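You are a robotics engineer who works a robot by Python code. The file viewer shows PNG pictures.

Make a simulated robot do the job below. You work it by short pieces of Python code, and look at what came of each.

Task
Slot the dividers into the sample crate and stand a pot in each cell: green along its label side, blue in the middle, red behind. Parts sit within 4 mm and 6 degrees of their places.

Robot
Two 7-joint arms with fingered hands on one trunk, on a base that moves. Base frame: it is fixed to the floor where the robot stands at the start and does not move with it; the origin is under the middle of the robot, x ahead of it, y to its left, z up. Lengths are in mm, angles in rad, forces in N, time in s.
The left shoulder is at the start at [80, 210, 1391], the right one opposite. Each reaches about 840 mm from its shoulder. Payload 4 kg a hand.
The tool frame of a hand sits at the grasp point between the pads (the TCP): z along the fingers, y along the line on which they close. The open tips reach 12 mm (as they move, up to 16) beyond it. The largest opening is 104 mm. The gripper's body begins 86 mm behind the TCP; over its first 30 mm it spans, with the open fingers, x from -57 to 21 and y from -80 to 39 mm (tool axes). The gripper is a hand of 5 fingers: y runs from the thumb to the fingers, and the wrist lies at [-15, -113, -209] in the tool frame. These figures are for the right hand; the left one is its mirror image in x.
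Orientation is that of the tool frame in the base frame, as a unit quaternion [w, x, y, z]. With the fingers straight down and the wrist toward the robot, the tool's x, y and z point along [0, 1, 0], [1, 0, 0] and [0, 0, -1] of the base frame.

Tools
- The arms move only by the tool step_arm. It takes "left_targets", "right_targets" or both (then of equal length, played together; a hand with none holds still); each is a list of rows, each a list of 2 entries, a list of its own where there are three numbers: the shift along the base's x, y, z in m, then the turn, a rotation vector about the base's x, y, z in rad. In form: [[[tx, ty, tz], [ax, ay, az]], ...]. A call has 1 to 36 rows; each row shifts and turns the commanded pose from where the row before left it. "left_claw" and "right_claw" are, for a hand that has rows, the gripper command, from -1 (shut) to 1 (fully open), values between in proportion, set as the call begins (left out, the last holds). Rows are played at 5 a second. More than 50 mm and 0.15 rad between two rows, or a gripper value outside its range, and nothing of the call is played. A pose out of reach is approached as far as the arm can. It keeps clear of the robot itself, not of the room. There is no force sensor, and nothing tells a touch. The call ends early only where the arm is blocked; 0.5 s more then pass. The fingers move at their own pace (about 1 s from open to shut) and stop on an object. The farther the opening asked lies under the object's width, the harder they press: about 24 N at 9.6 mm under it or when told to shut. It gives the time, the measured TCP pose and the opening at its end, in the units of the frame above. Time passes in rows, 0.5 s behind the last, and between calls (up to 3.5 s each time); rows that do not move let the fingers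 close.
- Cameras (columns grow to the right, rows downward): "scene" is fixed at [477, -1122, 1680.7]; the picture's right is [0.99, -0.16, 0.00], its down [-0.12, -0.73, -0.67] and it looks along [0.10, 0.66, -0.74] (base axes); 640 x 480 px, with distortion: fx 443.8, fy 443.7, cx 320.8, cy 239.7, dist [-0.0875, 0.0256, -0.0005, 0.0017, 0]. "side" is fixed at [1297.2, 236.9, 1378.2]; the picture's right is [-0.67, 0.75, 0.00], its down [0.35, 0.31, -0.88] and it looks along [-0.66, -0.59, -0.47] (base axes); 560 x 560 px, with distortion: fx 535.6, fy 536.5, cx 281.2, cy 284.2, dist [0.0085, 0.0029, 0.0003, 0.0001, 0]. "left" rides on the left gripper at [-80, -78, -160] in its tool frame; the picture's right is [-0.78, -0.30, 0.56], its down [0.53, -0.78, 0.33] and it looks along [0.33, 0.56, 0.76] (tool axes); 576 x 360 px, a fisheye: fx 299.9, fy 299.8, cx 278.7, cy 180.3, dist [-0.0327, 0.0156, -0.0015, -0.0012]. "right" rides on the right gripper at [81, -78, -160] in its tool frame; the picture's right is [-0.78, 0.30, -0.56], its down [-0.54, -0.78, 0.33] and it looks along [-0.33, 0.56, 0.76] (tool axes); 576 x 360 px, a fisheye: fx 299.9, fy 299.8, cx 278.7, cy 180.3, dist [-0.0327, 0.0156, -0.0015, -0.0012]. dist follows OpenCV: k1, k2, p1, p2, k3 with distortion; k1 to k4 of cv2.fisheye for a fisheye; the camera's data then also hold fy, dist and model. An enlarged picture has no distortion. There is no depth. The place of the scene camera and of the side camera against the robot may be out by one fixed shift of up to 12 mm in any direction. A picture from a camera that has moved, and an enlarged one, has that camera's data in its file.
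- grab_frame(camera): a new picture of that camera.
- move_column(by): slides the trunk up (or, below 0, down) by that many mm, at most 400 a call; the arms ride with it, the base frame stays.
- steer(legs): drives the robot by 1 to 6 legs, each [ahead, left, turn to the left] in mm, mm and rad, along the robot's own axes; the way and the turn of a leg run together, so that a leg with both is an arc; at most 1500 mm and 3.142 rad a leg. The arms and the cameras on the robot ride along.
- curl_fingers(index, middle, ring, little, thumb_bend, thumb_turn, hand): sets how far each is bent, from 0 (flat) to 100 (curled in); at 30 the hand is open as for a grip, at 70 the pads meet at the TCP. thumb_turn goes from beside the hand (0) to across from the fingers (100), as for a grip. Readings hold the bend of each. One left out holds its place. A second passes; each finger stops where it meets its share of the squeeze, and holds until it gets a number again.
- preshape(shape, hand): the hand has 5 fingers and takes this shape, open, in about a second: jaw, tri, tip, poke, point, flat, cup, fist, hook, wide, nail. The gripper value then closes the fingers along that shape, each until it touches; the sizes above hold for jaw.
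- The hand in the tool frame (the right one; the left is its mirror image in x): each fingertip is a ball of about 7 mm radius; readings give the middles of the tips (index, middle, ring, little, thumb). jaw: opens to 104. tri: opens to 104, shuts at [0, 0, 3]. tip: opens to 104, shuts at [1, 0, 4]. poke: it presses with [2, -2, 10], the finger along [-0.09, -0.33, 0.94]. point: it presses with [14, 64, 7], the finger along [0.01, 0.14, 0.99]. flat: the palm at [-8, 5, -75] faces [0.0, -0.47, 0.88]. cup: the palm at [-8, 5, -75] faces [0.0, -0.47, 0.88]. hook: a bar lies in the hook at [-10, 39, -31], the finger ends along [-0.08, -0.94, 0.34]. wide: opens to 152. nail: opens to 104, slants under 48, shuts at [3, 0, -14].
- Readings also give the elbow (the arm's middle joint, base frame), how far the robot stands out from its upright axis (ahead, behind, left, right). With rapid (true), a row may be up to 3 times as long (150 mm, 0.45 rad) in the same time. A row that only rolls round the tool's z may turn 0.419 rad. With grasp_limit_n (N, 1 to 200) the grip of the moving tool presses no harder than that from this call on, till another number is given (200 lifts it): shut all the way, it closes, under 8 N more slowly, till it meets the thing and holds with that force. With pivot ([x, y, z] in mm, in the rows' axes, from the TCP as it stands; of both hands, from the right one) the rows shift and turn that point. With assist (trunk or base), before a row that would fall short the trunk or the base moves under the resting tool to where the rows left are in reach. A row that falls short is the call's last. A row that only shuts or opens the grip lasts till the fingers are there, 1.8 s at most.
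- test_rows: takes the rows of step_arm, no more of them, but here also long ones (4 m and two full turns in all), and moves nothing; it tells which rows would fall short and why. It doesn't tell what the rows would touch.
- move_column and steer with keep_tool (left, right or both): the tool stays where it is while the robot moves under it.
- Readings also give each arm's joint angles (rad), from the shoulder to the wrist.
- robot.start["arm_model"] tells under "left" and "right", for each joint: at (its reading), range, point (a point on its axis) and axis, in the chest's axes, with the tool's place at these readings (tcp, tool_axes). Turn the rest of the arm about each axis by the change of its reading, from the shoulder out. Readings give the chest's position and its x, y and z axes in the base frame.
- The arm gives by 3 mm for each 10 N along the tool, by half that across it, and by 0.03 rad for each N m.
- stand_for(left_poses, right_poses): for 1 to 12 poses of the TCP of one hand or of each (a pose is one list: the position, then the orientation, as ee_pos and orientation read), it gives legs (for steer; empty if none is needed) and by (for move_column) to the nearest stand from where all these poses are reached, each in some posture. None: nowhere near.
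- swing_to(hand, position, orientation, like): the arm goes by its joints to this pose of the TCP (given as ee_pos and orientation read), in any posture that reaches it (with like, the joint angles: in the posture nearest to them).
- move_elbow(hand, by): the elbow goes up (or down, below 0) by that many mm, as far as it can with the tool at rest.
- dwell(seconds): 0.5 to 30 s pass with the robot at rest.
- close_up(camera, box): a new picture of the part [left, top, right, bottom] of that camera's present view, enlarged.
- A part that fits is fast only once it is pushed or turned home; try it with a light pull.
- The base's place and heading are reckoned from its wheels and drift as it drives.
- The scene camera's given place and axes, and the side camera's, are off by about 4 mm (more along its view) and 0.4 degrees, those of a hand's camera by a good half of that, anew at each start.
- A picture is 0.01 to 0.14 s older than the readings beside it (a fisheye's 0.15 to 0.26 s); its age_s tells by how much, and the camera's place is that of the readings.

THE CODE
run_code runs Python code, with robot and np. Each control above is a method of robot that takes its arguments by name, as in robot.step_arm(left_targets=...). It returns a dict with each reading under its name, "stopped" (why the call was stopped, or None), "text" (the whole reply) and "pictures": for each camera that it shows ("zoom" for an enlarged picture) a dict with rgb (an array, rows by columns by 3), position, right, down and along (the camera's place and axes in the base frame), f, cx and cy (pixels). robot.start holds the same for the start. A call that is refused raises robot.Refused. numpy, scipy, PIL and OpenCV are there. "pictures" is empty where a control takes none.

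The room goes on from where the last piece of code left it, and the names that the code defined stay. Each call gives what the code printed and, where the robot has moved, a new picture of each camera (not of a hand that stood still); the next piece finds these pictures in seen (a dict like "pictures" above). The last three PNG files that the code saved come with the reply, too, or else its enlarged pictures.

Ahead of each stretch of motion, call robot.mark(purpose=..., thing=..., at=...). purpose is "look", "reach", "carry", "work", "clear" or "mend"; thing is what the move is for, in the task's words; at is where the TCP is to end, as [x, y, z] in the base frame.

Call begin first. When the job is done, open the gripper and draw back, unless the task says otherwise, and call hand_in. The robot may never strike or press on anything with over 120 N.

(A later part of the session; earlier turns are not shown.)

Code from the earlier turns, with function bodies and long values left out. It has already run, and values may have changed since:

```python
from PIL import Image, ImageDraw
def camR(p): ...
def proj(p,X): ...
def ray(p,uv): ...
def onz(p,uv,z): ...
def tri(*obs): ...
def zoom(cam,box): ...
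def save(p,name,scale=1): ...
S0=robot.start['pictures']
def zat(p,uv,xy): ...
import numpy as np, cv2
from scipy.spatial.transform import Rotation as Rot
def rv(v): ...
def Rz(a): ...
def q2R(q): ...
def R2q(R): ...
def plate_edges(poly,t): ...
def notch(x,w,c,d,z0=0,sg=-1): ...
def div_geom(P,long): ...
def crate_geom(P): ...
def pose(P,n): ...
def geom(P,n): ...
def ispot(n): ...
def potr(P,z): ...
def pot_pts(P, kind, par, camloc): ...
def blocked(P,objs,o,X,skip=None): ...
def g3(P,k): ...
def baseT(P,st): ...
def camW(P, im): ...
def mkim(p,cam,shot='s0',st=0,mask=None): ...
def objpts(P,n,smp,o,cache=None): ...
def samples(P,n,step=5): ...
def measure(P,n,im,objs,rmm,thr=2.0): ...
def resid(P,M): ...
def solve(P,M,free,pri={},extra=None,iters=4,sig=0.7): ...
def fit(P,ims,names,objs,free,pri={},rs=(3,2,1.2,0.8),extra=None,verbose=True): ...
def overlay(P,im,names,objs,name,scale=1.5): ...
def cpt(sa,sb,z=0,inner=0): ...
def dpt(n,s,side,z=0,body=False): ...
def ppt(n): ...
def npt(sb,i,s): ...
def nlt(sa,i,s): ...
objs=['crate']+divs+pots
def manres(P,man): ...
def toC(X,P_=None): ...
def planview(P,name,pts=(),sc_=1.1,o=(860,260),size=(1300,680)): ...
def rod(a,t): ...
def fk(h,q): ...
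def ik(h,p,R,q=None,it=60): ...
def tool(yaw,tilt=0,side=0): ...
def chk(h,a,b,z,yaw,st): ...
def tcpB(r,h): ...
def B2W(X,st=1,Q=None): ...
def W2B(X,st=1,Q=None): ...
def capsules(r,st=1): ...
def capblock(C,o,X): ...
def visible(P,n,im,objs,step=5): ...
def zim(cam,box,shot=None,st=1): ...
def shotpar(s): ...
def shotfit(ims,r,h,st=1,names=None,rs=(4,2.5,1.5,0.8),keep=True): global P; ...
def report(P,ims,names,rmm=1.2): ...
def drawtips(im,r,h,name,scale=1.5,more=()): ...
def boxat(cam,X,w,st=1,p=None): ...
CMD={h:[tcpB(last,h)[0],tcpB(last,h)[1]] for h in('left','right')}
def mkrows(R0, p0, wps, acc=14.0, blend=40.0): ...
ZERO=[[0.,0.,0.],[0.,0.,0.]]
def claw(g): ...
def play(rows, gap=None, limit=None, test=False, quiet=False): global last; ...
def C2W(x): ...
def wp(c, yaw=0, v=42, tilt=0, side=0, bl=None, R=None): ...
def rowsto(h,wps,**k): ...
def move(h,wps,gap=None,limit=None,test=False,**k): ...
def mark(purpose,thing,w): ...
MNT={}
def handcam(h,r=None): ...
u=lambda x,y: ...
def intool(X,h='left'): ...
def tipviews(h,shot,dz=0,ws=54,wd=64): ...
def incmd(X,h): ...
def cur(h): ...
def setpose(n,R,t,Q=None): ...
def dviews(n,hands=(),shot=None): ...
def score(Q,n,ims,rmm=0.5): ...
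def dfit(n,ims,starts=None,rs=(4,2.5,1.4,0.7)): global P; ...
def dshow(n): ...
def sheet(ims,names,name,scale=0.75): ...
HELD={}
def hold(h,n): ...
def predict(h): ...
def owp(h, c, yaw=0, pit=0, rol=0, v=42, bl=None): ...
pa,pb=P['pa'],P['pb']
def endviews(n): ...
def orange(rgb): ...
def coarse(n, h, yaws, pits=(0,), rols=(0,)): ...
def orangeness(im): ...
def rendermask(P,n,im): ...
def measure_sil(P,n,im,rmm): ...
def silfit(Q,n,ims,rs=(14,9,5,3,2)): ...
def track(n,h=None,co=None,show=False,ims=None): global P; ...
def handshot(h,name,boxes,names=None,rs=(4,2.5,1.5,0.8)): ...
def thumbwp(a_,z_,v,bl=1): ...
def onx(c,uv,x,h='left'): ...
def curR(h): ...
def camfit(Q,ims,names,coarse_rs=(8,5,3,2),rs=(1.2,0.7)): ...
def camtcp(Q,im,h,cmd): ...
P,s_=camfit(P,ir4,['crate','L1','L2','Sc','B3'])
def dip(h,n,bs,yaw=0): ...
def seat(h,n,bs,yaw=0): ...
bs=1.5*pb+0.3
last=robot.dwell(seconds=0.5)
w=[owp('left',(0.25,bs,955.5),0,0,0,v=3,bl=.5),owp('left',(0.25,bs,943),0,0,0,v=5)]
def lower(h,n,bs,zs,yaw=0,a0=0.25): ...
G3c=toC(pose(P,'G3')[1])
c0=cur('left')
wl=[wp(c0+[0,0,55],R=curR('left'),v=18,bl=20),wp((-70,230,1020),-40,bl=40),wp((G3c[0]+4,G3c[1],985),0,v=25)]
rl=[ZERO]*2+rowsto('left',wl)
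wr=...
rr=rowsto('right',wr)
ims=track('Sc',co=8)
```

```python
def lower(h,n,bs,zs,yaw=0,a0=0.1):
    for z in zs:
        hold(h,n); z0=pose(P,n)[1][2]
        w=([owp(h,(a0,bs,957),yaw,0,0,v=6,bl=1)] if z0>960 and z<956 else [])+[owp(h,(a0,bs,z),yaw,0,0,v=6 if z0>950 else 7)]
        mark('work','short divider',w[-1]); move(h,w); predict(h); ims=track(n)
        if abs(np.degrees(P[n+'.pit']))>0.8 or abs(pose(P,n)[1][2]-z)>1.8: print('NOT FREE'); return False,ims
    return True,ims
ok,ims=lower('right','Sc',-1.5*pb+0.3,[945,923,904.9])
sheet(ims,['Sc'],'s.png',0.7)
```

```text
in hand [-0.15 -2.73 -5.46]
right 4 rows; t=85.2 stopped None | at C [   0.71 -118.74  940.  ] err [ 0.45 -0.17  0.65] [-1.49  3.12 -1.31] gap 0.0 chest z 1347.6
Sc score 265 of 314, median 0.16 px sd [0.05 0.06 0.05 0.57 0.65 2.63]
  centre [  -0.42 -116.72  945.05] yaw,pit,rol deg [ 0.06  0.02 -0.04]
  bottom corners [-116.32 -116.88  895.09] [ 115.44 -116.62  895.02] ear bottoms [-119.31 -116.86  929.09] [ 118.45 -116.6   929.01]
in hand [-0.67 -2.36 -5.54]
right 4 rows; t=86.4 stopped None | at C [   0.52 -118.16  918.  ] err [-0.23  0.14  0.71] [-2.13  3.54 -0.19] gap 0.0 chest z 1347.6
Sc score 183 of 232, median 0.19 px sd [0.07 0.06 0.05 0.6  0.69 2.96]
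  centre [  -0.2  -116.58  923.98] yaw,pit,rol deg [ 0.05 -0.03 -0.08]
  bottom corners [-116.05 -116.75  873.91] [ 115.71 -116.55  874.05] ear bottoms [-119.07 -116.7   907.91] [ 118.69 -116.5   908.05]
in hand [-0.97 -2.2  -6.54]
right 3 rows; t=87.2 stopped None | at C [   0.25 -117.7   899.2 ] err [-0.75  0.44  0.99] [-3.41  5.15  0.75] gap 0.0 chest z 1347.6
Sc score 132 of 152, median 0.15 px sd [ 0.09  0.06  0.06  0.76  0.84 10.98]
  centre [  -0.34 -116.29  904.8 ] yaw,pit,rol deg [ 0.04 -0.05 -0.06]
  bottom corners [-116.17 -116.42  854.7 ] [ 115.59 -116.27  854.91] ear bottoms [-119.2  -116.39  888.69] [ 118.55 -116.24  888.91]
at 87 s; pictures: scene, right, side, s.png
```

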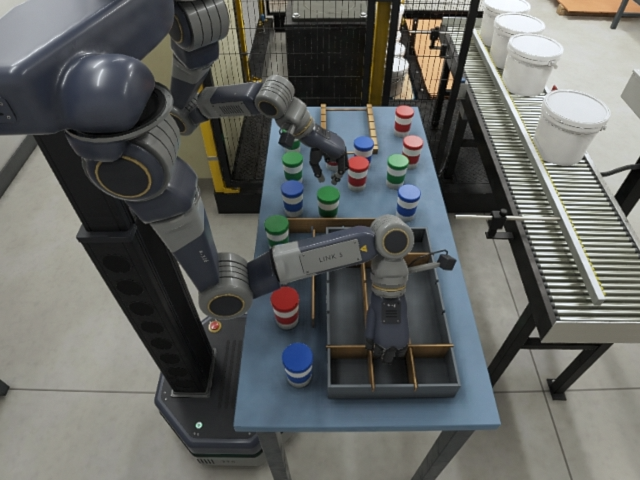

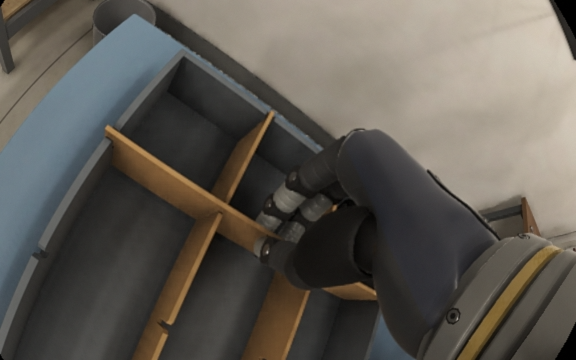

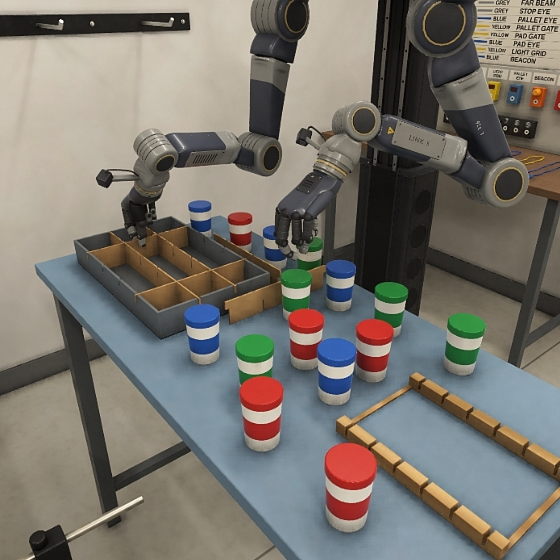

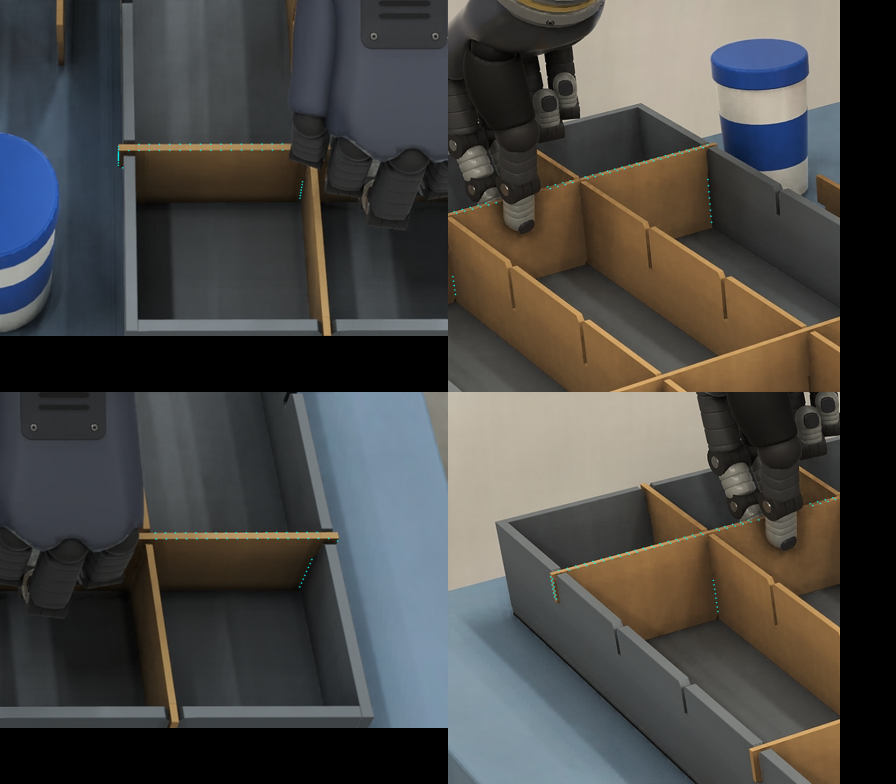

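```python
def handmodel(tips,h='right'):
    # joints of the three-finger pinch, right-hand tool axes, from the tip readings
    m=np.array([-1,1,1]) if h=='left' else np.ones(3); T=np.array(tips)*m; C=[]
    def lerp(y,y0,y1,a,b): s=(y-y0)/(y1-y0); return np.array(a)*(1-s)+np.array(b)*s
    y=T[0][1]; dip_=T[0]+lerp(y,13,57,(3,8,-13.5),(3,1,-16)); pip=T[0]+lerp(y,13,57,(3,16,-38),(3,-6,-40)); C+=[(T[0],dip_,7.7),(dip_,pip,8.7),(pip,np.array([13,12,-72.]),10.5)]
    y=T[1][1]; dip_=T[1]+lerp(y,13,57,(1,12.5,-10.5),(1,7,-15)); pip=T[1]+lerp(y,13,57,(1,26,-34),(1,6,-41)); C+=[(T[1],dip_,7.7),(dip_,pip,8.7),(pip,np.array([-6,20,-72.]),10.5)]
    y=-T[4][1]; ip=T[4]+lerp(y,14,59,(0,-10,-19.5),(0,4,-21)); mcp=T[4]+lerp(y,14,59,(0,-17,-56),(0,12,-56)); C+=[(T[4],ip,9.3),(ip,mcp,10.5),(mcp,np.array([0,-22,-88.]),14)]
    C+=[(np.array([-27,22,-33.]),np.array([-25,-1,-36.]),9),(np.array([-27,22,-33.]),np.array([-27,15,-72.]),10),(np.array([-42,12,-43.]),np.array([-38,-4,-46.]),8.5)]
    return [(a*m,b*m,r) for a,b,r in C]
def drawmodel(im,h,off,name,scale=1.5):
    c=camW(P,im); I=cv2.resize(im['p']['rgb'],None,fx=scale,fy=scale,interpolation=cv2.INTER_CUBIC); R,t=CMD[h]
    for a_,b_,r in handmodel(last[h+'_fingertips'],h):
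        for x in (a_,b_):
            X=B2W(R@(x+off)+t); uu=(proj(c,X)[0]+.5)*scale-.5; rr=r*c['f']/((X-c['position'])@c['along'])*scale
            cv2.circle(I,tuple(int(round(v*16)) for v in uu),int(rr*16),(255,0,0),1,cv2.LINE_AA,4)
    Image.fromarray(I).save(name)
il=[zim('left',bx,'l8') for bx in [[280,195,390,305],[215,60,325,170],[320,20,460,160],[400,100,530,240],[290,290,400,360]]]
for k in shotpar(''): P['l8'+k]=P['l6'+k] if k[1]=='t' else 0
P,s_=camfit(P,il,objs); ct=camtcp(P,il[0],'left',CMD['left']); print(s_,ct)
offL=ct[0]+[-0.6,-4.1,-0.9]
a,b,c=tipviews('left','l8',dz=25,ws=70,wd=80)
drawmodel(a,'left',offL,'a.png'); drawmodel(b,'left',offL,'b.png')
```

```text
pts 750 median px 0.33 in1px 0.9
[0.09 0.15 0.09 0.53 0.36 0.18] (array([ 0.61, -1.59,  1.53]), array([ 3.49, -4.09, -2.88]))
at 87 s; pictures: a.png, b.png
```

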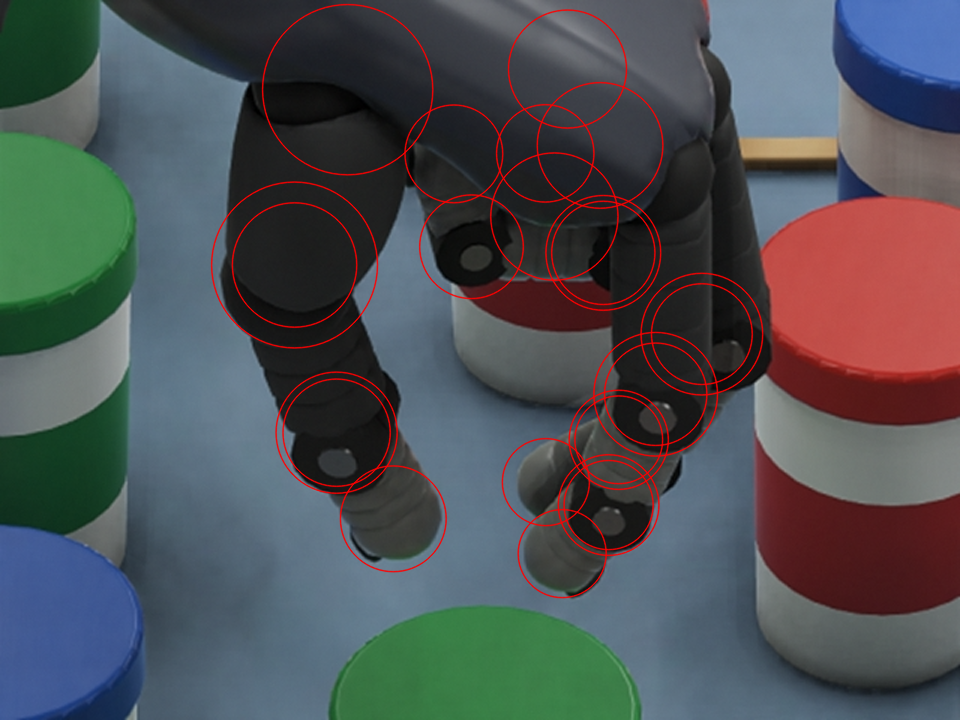

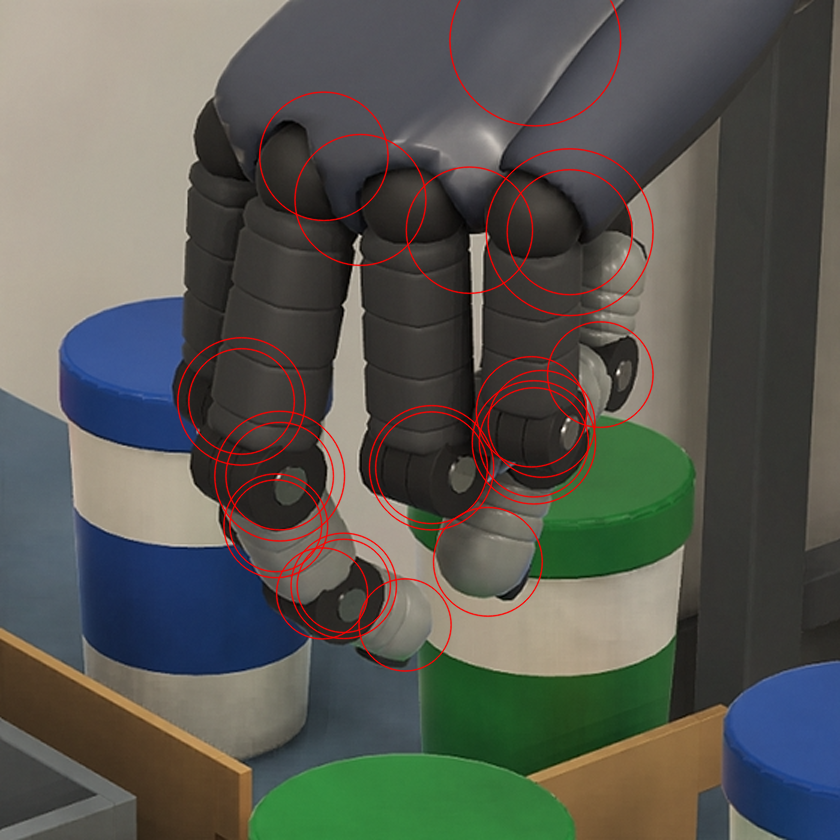

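```python
_hm=handmodel
def handmodel(tips,h='right'):
    T=np.array(tips,float); T[1,1]+=1.5
    C=_hm(T,h); C[2]=(C[2][0]-[0,1.0,0],C[2][1],7.7); return C
def sdist(P,n,X):
    R,t=pose(P,n); L=(X-t)@R
    if ispot(n):
        r=np.hypot(L[:,0],L[:,1]); out=[]
        for rad,z0,z1 in ((28.3,-11.4,0),(26.9,-45,0),(25.3,-85,0)):
            d=np.c_[r-rad,np.abs(L[:,2]-(z0+z1)/2)-(z1-z0)/2]; out.append(np.linalg.norm(np.maximum(d,0),axis=1)+np.minimum(d.max(1),0))
        return np.min(out,0)
    B=geom(P,n)[1]; d=np.abs(L[:,None]-B.mean(1)[None])-(B[:,1]-B[:,0])[None]/2
    return (np.linalg.norm(np.maximum(d,0),axis=2)+np.minimum(d.max(2),0)).min(1)
def tipsat(g,h='right'):
    y=g/2+7.3; T=np.array([[8.8,y,4.2],[-9,y,4.0],[-25,-7,-55],[-37,-8,-62],[0,-y-0.9,2.7]])
    return T*([-1,1,1] if h=='left' else 1)
def clearance(h,c,Rc,g,names,Q=None):
    Q=Q or P; Rw=Rz(P['crate.yaw'])@Rc; t=C2W(c); X=[];r=[]
    for a_,b_,rad in handmodel(tipsat(g,h),h):
        for s in np.linspace(0,1,6): X.append(Rw@(a_+(b_-a_)*s)+t); r.append(rad)
    X=np.array(X); r=np.array(r)
    return {n:round(float((sdist(Q,n,X)-r).min()),1) for n in names}
Sac=toC(pose(P,'Sa')[1]); print(Sac)
for tilt in (0,-6,-12):
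    for dl,z in ((2,907),(4,902),(6,896),(8,896),(9,895)):
        print(tilt,dl,z,[clearance('right',(Sac[0]-dl,Sac[1]+db,z),tool(0,np.radians(tilt)),9,['crate','B2','R1','Sa']) for db in (-6,-12)])
```

```text
[-150.65   72.27  899.8 ]
0 2 907 [{'crate': 1.5, 'B2': 10.6, 'R1': 39.5, 'Sa': 1.1}, {'crate': 1.5, 'B2': 13.9, 'R1': 35.6, 'Sa': 1.1}]
0 4 902 [{'crate': -0.5, 'B2': 8.2, 'R1': 36.5, 'Sa': -1.4}, {'crate': -0.5, 'B2': 11.7, 'R1': 32.5, 'Sa': -1.4}]
0 6 896 [{'crate': -1.6, 'B2': 5.7, 'R1': 33.9, 'Sa': -3.4}, {'crate': -1.6, 'B2': 8.7, 'R1': 29.6, 'Sa': -3.4}]
0 8 896 [{'crate': 0.3, 'B2': 4.1, 'R1': 32.6, 'Sa': -5.4}, {'crate': 0.3, 'B2': 7.6, 'R1': 28.2, 'Sa': -5.4}]
0 9 895 [{'crate': 0.6, 'B2': 3.3, 'R1': 31.8, 'Sa': -6.4}, {'crate': 0.6, 'B2': 6.5, 'R1': 27.3, 'Sa': -6.4}]
-6 2 907 [{'crate': 4.2, 'B2': 7.4, 'R1': 36.2, 'Sa': 2.0}, {'crate': 4.2, 'B2': 10.9, 'R1': 32.2, 'Sa': 2.0}]
-6 4 902 [{'crate': 1.6, 'B2': 4.4, 'R1': 33.3, 'Sa': -1.0}, {'crate': 1.6, 'B2': 8.2, 'R1': 29.0, 'Sa': -1.0}]
-6 6 896 [{'crate': 0.9, 'B2': 0.4, 'R1': 30.7, 'Sa': -3.0}, {'crate': 0.9, 'B2': 3.6, 'R1': 26.2, 'Sa': -3.0}]
-6 8 896 [{'crate': 2.6, 'B2': -0.5, 'R1': 29.5, 'Sa': -5.0}, {'crate': 2.6, 'B2': 2.6, 'R1': 24.9, 'Sa': -5.0}]
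-6 9 895 [{'crate': 3.1, 'B2': -1.7, 'R1': 28.8, 'Sa': -6.0}, {'crate': 3.1, 'B2': 1.5, 'R1': 24.1, 'Sa': -6.0}]
-12 2 907 [{'crate': 6.6, 'B2': 3.6, 'R1': 33.0, 'Sa': 2.8}, {'crate': 6.6, 'B2': 7.4, 'R1': 28.8, 'Sa': 2.8}]
-12 4 902 [{'crate': 4.2, 'B2': 0.7, 'R1': 30.2, 'Sa': -0.8}, {'crate': 4.2, 'B2': 3.5, 'R1': 25.7, 'Sa': -0.8}]
-12 6 896 [{'crate': 2.9, 'B2': -4.9, 'R1': 27.8, 'Sa': -2.8}, {'crate': 2.9, 'B2': -1.2, 'R1': 23.0, 'Sa': -2.8}]
-12 8 896 [{'crate': 4.8, 'B2': -5.7, 'R1': 26.7, 'Sa': -4.8}, {'crate': 4.8, 'B2': -2.1, 'R1': 21.8, 'Sa': -4.8}]
-12 9 895 [{'crate': 5.6, 'B2': -6.9, 'R1': 26.0, 'Sa': -5.8}, {'crate': 5.6, 'B2': -3.1, 'R1': 21.1, 'Sa': -5.8}]
at 87 s; pictures: none, as the robot has not moved
```

```python
OFF={'left':np.array([-3.2,-0.5,0.7]),'right':np.array([-1.2,0.1,0.2])}
def corr(h,c): return OFF[h]+0.0045*np.array([-c[1],c[0],0])
def twp(h,c,yaw=0,**k): c=np.array(c,float); return wp(c-corr(h,c),yaw,**k)
c0=cur('right')
wr=[wp(c0+[0,0,45],R=curR('right'),v=20,bl=20),wp((-135,30,1000),-15,bl=40),twp('right',(Sac[0]-2,Sac[1]-10,965),0,tilt=-4,v=25,bl=10),twp('right',(Sac[0]-2,Sac[1]-10,930),0,tilt=-4,v=14)]
rr=[ZERO]*2+rowsto('right',wr)
wl=[twp('left',(G3c[0]-0.5,G3c[1],960),0,v=8,bl=3),twp('left',(G3c[0]-0.5,G3c[1],935.5),0,v=8)]
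rl=[ZERO]*2+rowsto('left',wl)
play({'left':rl,'right':rr},test=True)
q=np.array(last['right_joint angles']); print(chk('right',Sac[0]-8,Sac[1]-10,895,0,(-457,130,0,1346)))
```

```text
20 rows: every row is in reach
left fingertips at the last pose, as now bent (base frame): [[638.0, -335.0, 932.0], [640.0, -317.0, 932.0], [623.0, -298.0, 991.0], [624.0, -286.0, 998.0], [611.0, -322.0, 933.0]]
right fingertips at the last pose, as now bent (base frame): [[562.0, -534.0, 927.0], [559.0, -553.0, 928.0], [541.0, -563.0, 985.0], [537.0, -575.0, 991.0], [548.0, -538.0, 927.0]]
(np.float64(0.5761105902280306), 3, array([ -86.89, -211.08, 1094.73]), array([ 0.05, -0.52, -0.56,  1.99, -0.6 , -0.97,  0.57]))
at 87 s; pictures: scene, side
```

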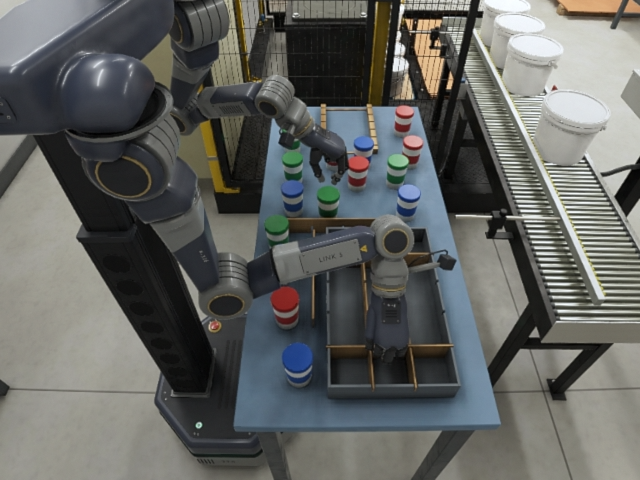

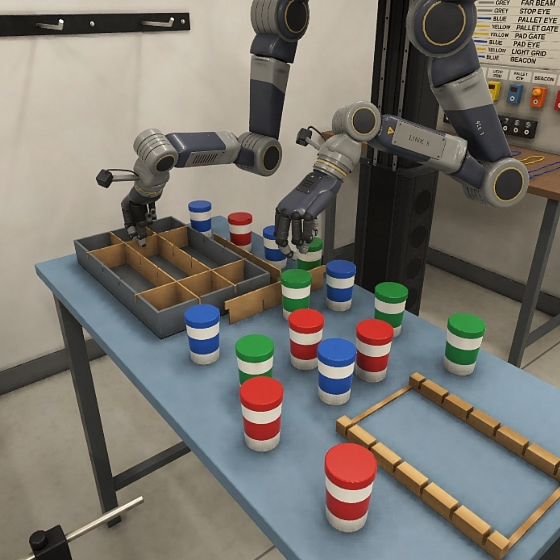

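```python
wl=[twp('left',(G3c[0],G3c[1],965),-45,v=35,bl=8),twp('left',(G3c[0],G3c[1],935.5),-45,v=10)]
rl=rowsto('left',wl)
mark('reach','short divider',wr[-1])
play({'left':rl,'right':rr},{'left':72,'right':9})
print(last['left_fingertips'],last['right_fingertips'],toC(B2W(last['right_elbow'])))
a,b,c=tipviews('left','l9',dz=0,ws=60,wd=80)
drawmodel(a,'left',CMD['left'][0].T@(Rz(P['crate.yaw'])@corr('left',G3c)),'a.png'); drawmodel(b,'left',CMD['left'][0].T@(Rz(P['crate.yaw'])@corr('left',G3c)),'b.png')
```

```text
left 20 rows; t=91.7 stopped None | at C [-114.87  288.71  935.9 ] err [-3.5  2.5  1.1] [1.28 2.52 2.1 ] gap 74.6 chest z 1345.6
right 20 rows; t=91.7 stopped None | at C [-150.24   62.49  929.9 ] err [ 0.86 -0.5   0.1 ] [-2.76  1.92 -7.31] gap 8.1 chest z 1345.6
[[-8.7, 42.8, 5.1], [7.6, 42.8, 4.1], [25.0, -6.9, -54.1], [37.2, -7.7, -62.0], [0.3, -44.5, 2.9]] [[8.3, 11.1, 3.5], [-9.1, 12.0, 4.1], [-25.4, -6.5, -55.1], [-37.3, -8.1, -63.0], [0.4, -11.6, 2.5]] [-508.17 -142.7  1086.8 ]
at 92 s; pictures: scene, right, left, side, a.png, b.png
```

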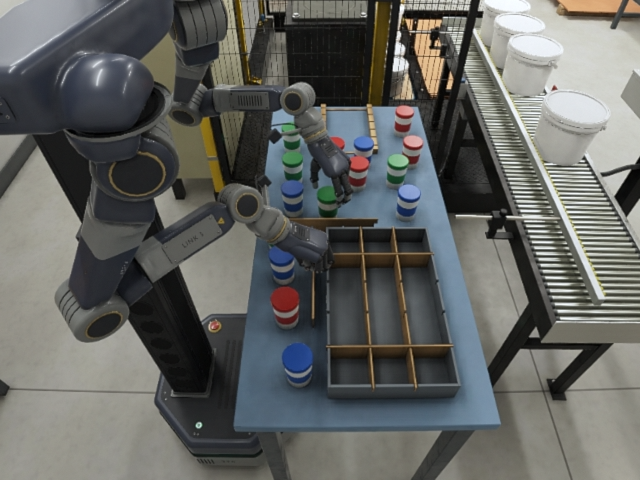

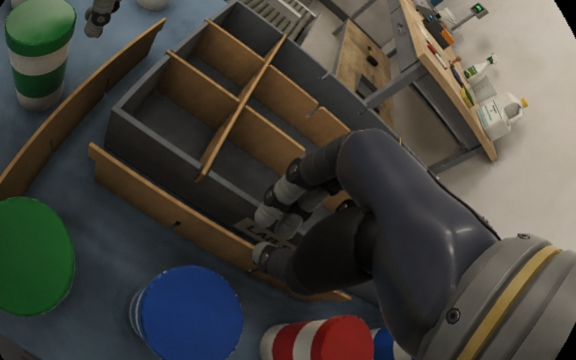

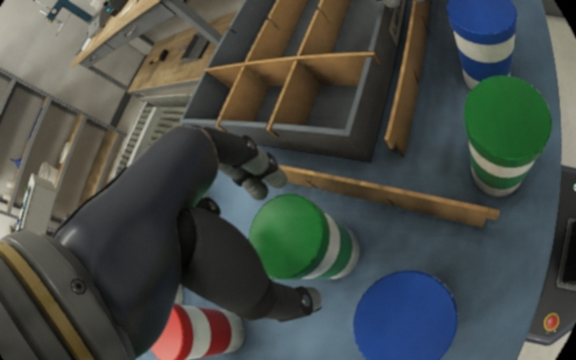

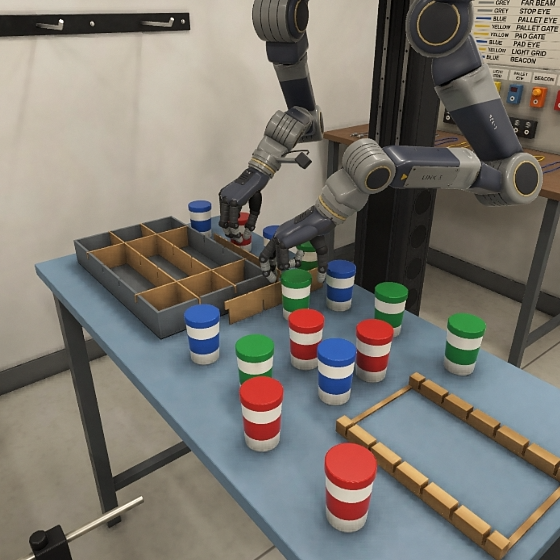

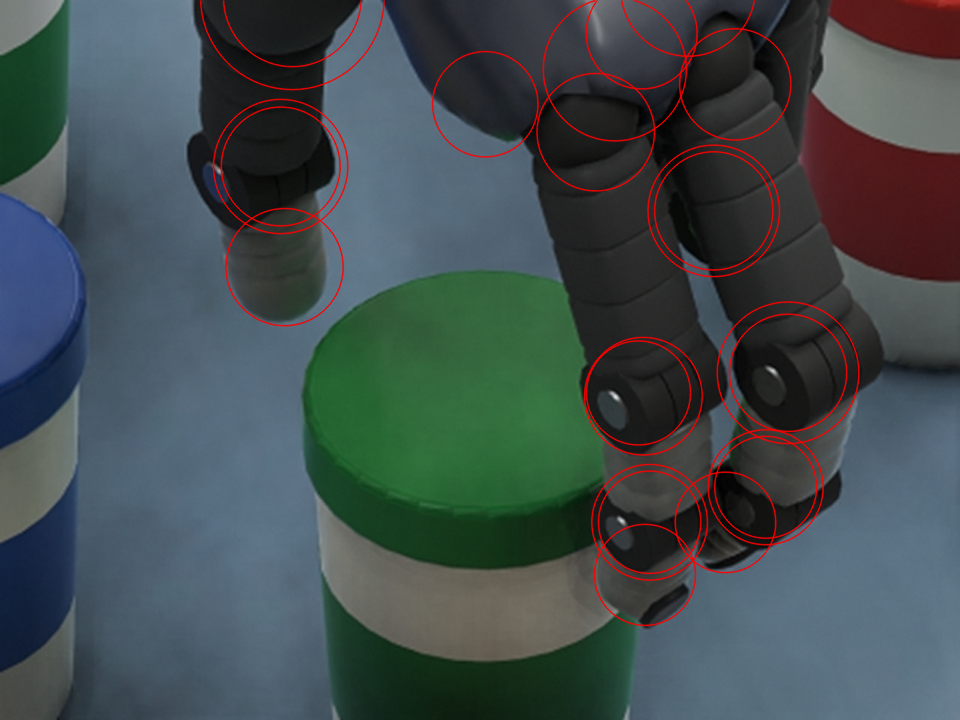

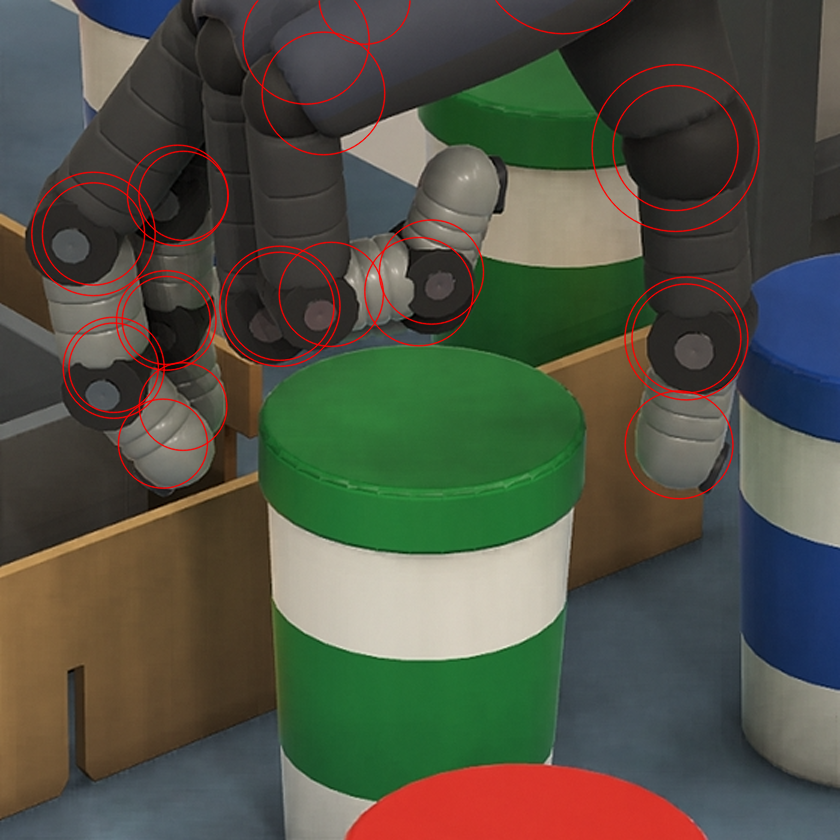

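```python
MO={'left':np.array([-0.6,-4.1,-0.9]),'right':np.array([1.05,-0.7,-1.5])}
nshot=[10]; lastshot={'left':'l8','right':'r4'}
def handviews(h,boxes,names=None):
    global P
    nshot[0]+=1; s='%s%d'%(h[0],nshot[0]); ims=[zim(h,bx,s) for bx in boxes]
    # start from the commanded pose with its known offset rather than the noisy reading
    Rh=Rz(0.0045)@baseT(P,1)[0]@CMD[h][0]; th=C2W(cur(h)+corr(h,cur(h)))-Rh@MO[h]
    Rc=MNT[h][0]@Rh.T; oc=th+Rh@MNT[h][1]
    for k in shotpar(s): P[k]=0.
    c=camW(P,ims[0]); dt=oc-c['position']; dr=Rot.from_matrix(Rc.T@camR(c)).as_rotvec()
    for i,k in enumerate('xyz'): P[s+'.t'+k]=dt[i]; P[s+'.r'+k]=dr[i]
    P,s_=camfit(P,ims,names or objs,coarse_rs=(5,3,2)); ct=camtcp(P,ims[0],h,CMD[h])
    true=toC(B2W(CMD[h][1]+CMD[h][0]@(ct[0]+MO[h]))); print('sd',s_,'rot',ct[1],'true tcp',true,'true-cmd',true-cur(h),'expected',corr(h,cur(h)))
    return ims,true
ir,tr=handviews('right',[[80,130,200,250],[100,40,220,160],[190,30,330,170],[120,240,250,360],[240,270,380,360]])
sheet(ir,objs,'s.png',0.6)
a,b,c=tipviews('right','r5',dz=0,ws=60,wd=60)
off=CMD['right'][0].T@(W2B(C2W(tr))-CMD['right'][1])
drawmodel(b,'right',off,'b.png')
```

```text
pts 683 median px 0.41 in1px 0.9
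sd [0.07 0.09 0.06 0.4  0.32 0.17] rot [ 5.57 -2.46 -0.51] true tcp [-152.09   61.81  931.9 ] true-cmd [-0.92 -1.05  2.1 ] expected [-1.48 -0.58  0.2 ]
at 92 s; pictures: s.png, b.png
```

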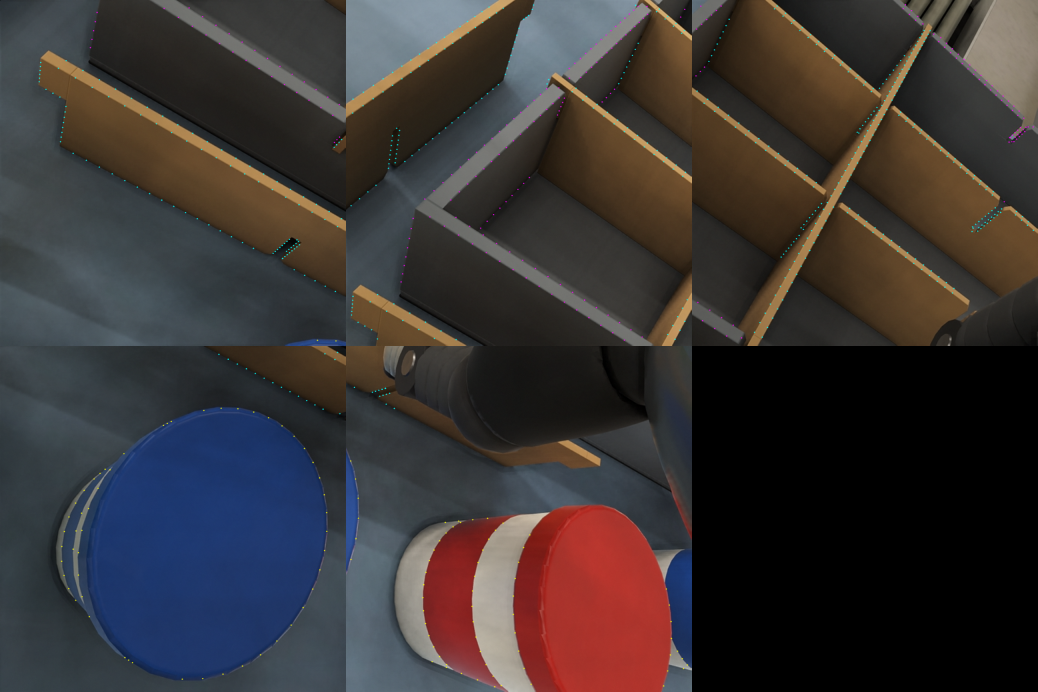

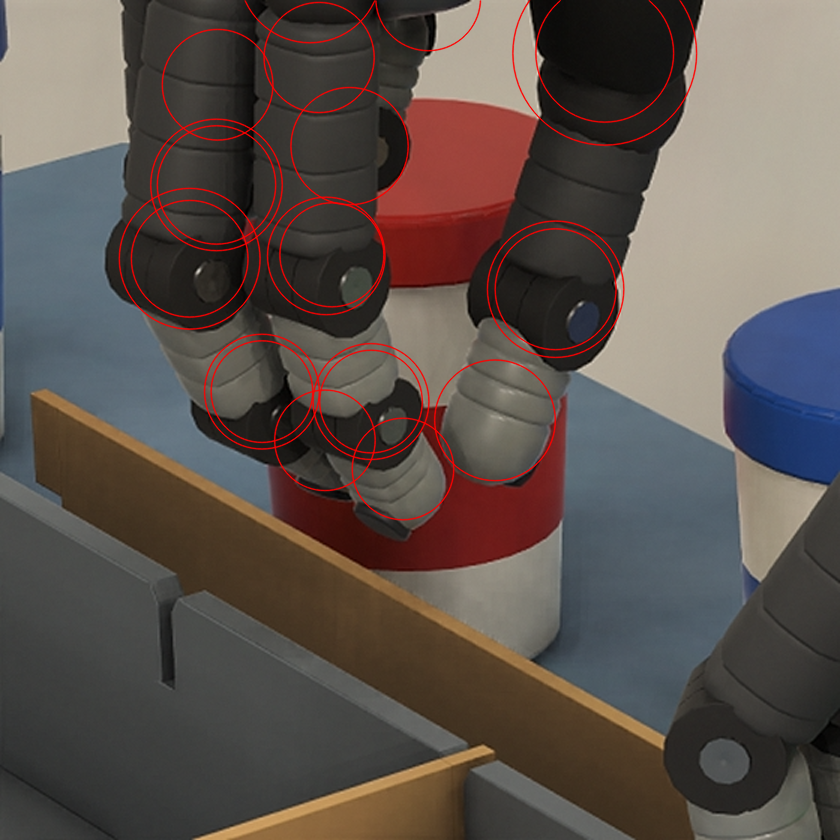

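```python
e=np.array([-0.6,-1,0.3])
wr=[wp(np.array((Sac[0]-2.5,Sac[1]-10,908))-e,0,tilt=-4,v=10,bl=1),wp(np.array((Sac[0]-5.3,Sac[1]-10,904))-e,0,tilt=-4,v=4,bl=1),wp(np.array((Sac[0]-8,Sac[1]-10,895.3))-e,0,tilt=-4,v=5)]
rr=rowsto('right',wr); rl=rowsto('left',[twp('left',(G3c[0],G3c[1],931),-45,v=5)])
mark('reach','short divider',wr[-1])
play({'left':rl,'right':rr})
last=robot.curl_fingers(index=72.5,middle=71.6,thumb_bend=72,hand='right'); print(last['right_fingertips'])
robot.mark(purpose='reach',thing='green pot',at=[round(float(x),1) for x in CMD['left'][1]])
play({'left':[ZERO]},{'left':50}); print(last['left_fingertips'],last['left_bend'])
setpose('Sa',Rz(P['crate.yaw']+np.pi/2)@rv([np.radians(-7),0,0]),C2W((Sac[0]-8,Sac[1],900)))
ims=track('Sa')
def pviews(n):
    R,t=pose(P,n); X=t+R@[0,0,-35]
    return [zim('scene',boxat('scene',X,80)),zim('side',boxat('side',X,94 if np.linalg.norm(X-S0['side']['position'])>800 else 130))]
def pfit(n,ims,rs=(4,2.5,1.5,0.8),upright=False,quiet=False):
    global P
    fr=[n+'.'+k for k in (('x','y') if upright else ('x','y','z','rx','ry'))]
    if upright: P[n+'.rx']=P[n+'.ry']=0.
    pr={k:(P.get(k,0),0.03 if '.r' in k else 3.) for k in fr}
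    P,sd_,M=fit(P,ims,[n],objs,fr,pr,rs=rs,verbose=False); r=resid(P,M); R,t=pose(P,n)
    if not quiet: print(n,'pts',[len(m['w']) for m in M],'med %.2f'%np.median(np.abs(r)),'top',toC(t),'foot',toC(t+R@[0,0,-P['pH']]),'tilt %.1f'%np.degrees(np.arccos(R[2,2])),'sd',np.array([sd_[k] for k in fr[:3]]))
    return len(r),np.median(np.abs(r))
pv=pviews('G3'); pfit('G3',pv)
sheet(ims+pv,['Sa','G3'],'s.png',0.7)
```

```text
left 6 rows; t=93.3 stopped None | at C [-115.    287.58  931.9 ] err [-3.8  1.4  1.6] [1.28 2.52 2.1 ] gap 74.6 chest z 1345.6
right 6 rows; t=93.3 stopped None | at C [-158.4    64.87  895.6 ] err [-0.1   1.64  0.6 ] [-2.55  4.74 -7.31] gap 8.1 chest z 1345.6
[[6.2, 5.6, 2.0], [-11.6, 5.5, 2.2], [-25.4, -6.5, -55.1], [-37.3, -8.1, -63.0], [0.6, -6.9, 2.3]]
left 1 rows; t=95.6 stopped None | at C [-114.89  287.49  931.6 ] err [-3.7  1.3  1.3] [1.28 2.52 2.1 ] gap 50.0 chest z 1345.6
[[-9.2, 31.8, 3.5], [9.7, 31.7, 3.7], [24.8, -6.8, -60.1], [36.3, -7.3, -66.5], [0.3, -33.6, 3.3]] [51.0, 51.0, 98.0, 99.0, 52.0, 100.0]
Sa score 131 of 146, median 0.11 px sd [0.08 0.25 0.12 0.65 1.66 3.14]
  centre [-159.63   71.91  900.18] yaw,pit,rol deg [88.65  0.31 -6.55]
  bottom corners [-156.67  -44.33  851.14] [-151.21  187.35  849.87] ear bottoms [-160.61  -47.06  884.93] [-155.01  190.63  883.64]
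G3 pts [58, 56] med 0.12 top [-115.38  285.63  935.16] foot [-115.46  285.58  849.83] tilt 0.1 sd [0.1  0.1  0.07]
at 96 s; pictures: scene, right, left, side, s.png
```

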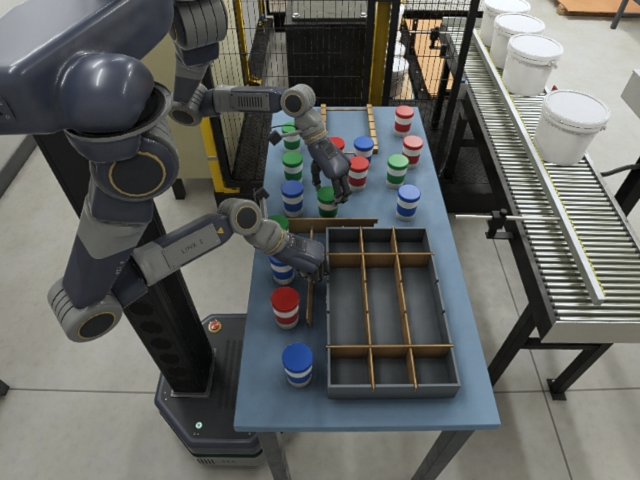

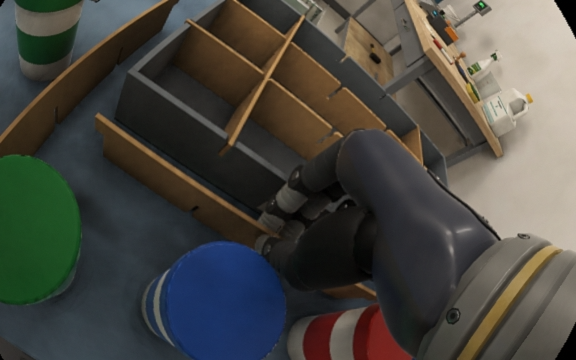

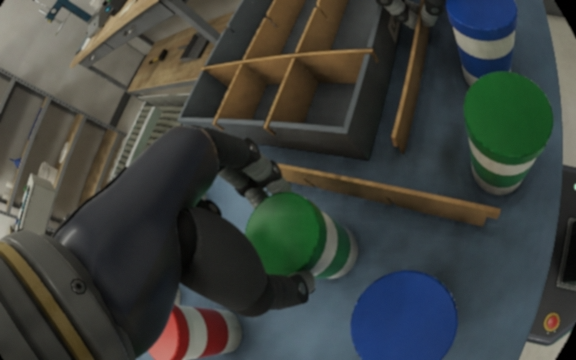

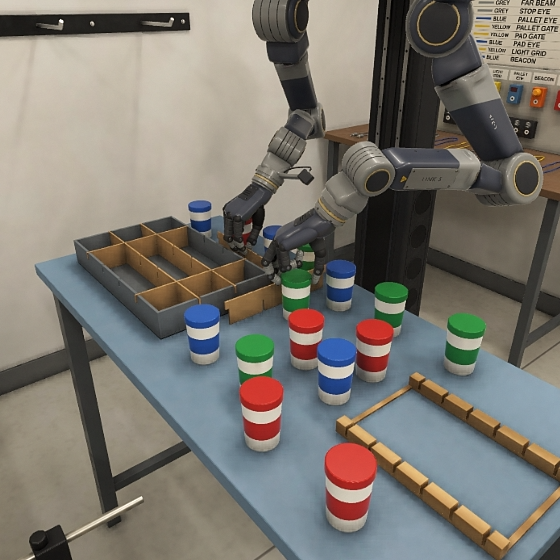

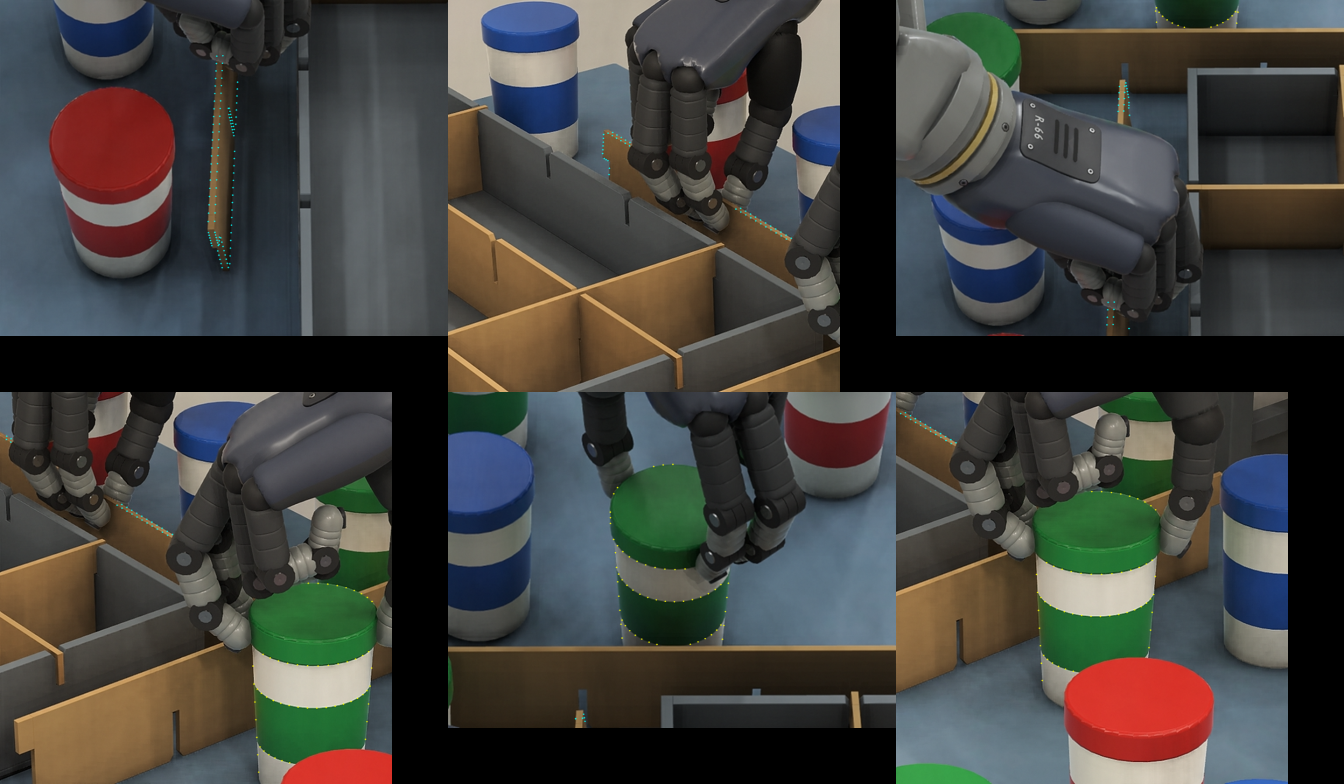

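```python
hold('left','G3'); hold('right','Sa')
def pwp(h,c,yaw,v=42,bl=None):
    # waypoint that holds the pot upright with its top centre at c, the hand at this yaw
    n,Ro,to=HELD[h]; Rh=baseT(P,1)[0].T@Rz(P['crate.yaw'])@tool(np.radians(yaw)); z=Rh@Ro[:,2]; up=baseT(P,1)[0].T@[0,0,1.]
    Rh=rv(np.cross(z,up))@Rh; out=(W2B(C2W(c))-Rh@to,Rh,v); return out+((bl,) if bl is not None else ())
wl=[pwp('left',(G3c[0],G3c[1],1035),-45,v=25,bl=15),pwp('left',(-130,365,1042),-45,v=25)]
bs=-0.5*pb+0.3
wr=[owp('right',(-159,72,920),88.7,0,-6,v=12,bl=10),owp('right',(-150,70,1005),90,0,-2,v=30,bl=22),owp('right',(0,bs,1000),178,v=40,bl=20),owp('right',(0,bs,966),180,v=14)]
rl=rowsto('left',wl); rr=rowsto('right',wr)
mark('carry','short divider',wr[-1])
play({'left':rl,'right':rr})
predict('left'); pv=pviews('G3'); pfit('G3',pv)
predict('right'); ims=track('Sa',co=8); sheet(ims+pv,['Sa','G3'],'s.png',0.7); print(last['right_fingertips'],last['left_fingertips'])
```

```text
in hand [-3.89 -2.27 -4.86]
in hand [ 8.64 -1.22 -5.28]
left 19 rows; t=99.8 stopped None | at C [-128.73  366.81 1039.1 ] err [-2.94  1.12  1.95] [0.85 3.52 2.1 ] gap 50.7 chest z 1346.7
right 19 rows; t=99.8 stopped None | at C [  9.51 -37.25 961.5 ] err [0.94 0.   0.9 ] [-2.62 -4.84 -2.04] gap 0.2 chest z 1346.7
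G3 pts [60, 70] med 0.12 top [-130.62  365.7  1041.19] foot [-130.62  367.52  955.87] tilt 1.2 sd [0.1  0.09 0.05]
coarse [ 1.78 -1.    3.    0.  ]
Sa score 162 of 182, median 0.18 px sd [0.21 0.37 0.16 1.4  0.87 4.87]
  centre [ -1.41 -36.7  965.1 ] yaw,pit,rol deg [179.38   2.89   1.87]
  bottom corners [116.81 -39.61 921.02] [-114.63  -37.1   909.36] ear bottoms [118.11 -38.52 955.11] [-119.33  -35.94  943.15]
[[5.8, 5.6, 3.2], [-11.0, 6.1, 2.7], [-25.4, -6.5, -55.1], [-37.3, -8.1, -63.0], [0.6, -6.9, 2.3]] [[-9.2, 31.8, 3.5], [8.8, 32.1, 4.7], [24.8, -5.2, -58.9], [36.6, -8.2, -65.2], [0.4, -34.3, 3.0]]
at 100 s; pictures: scene, right, left, side, s.png
```

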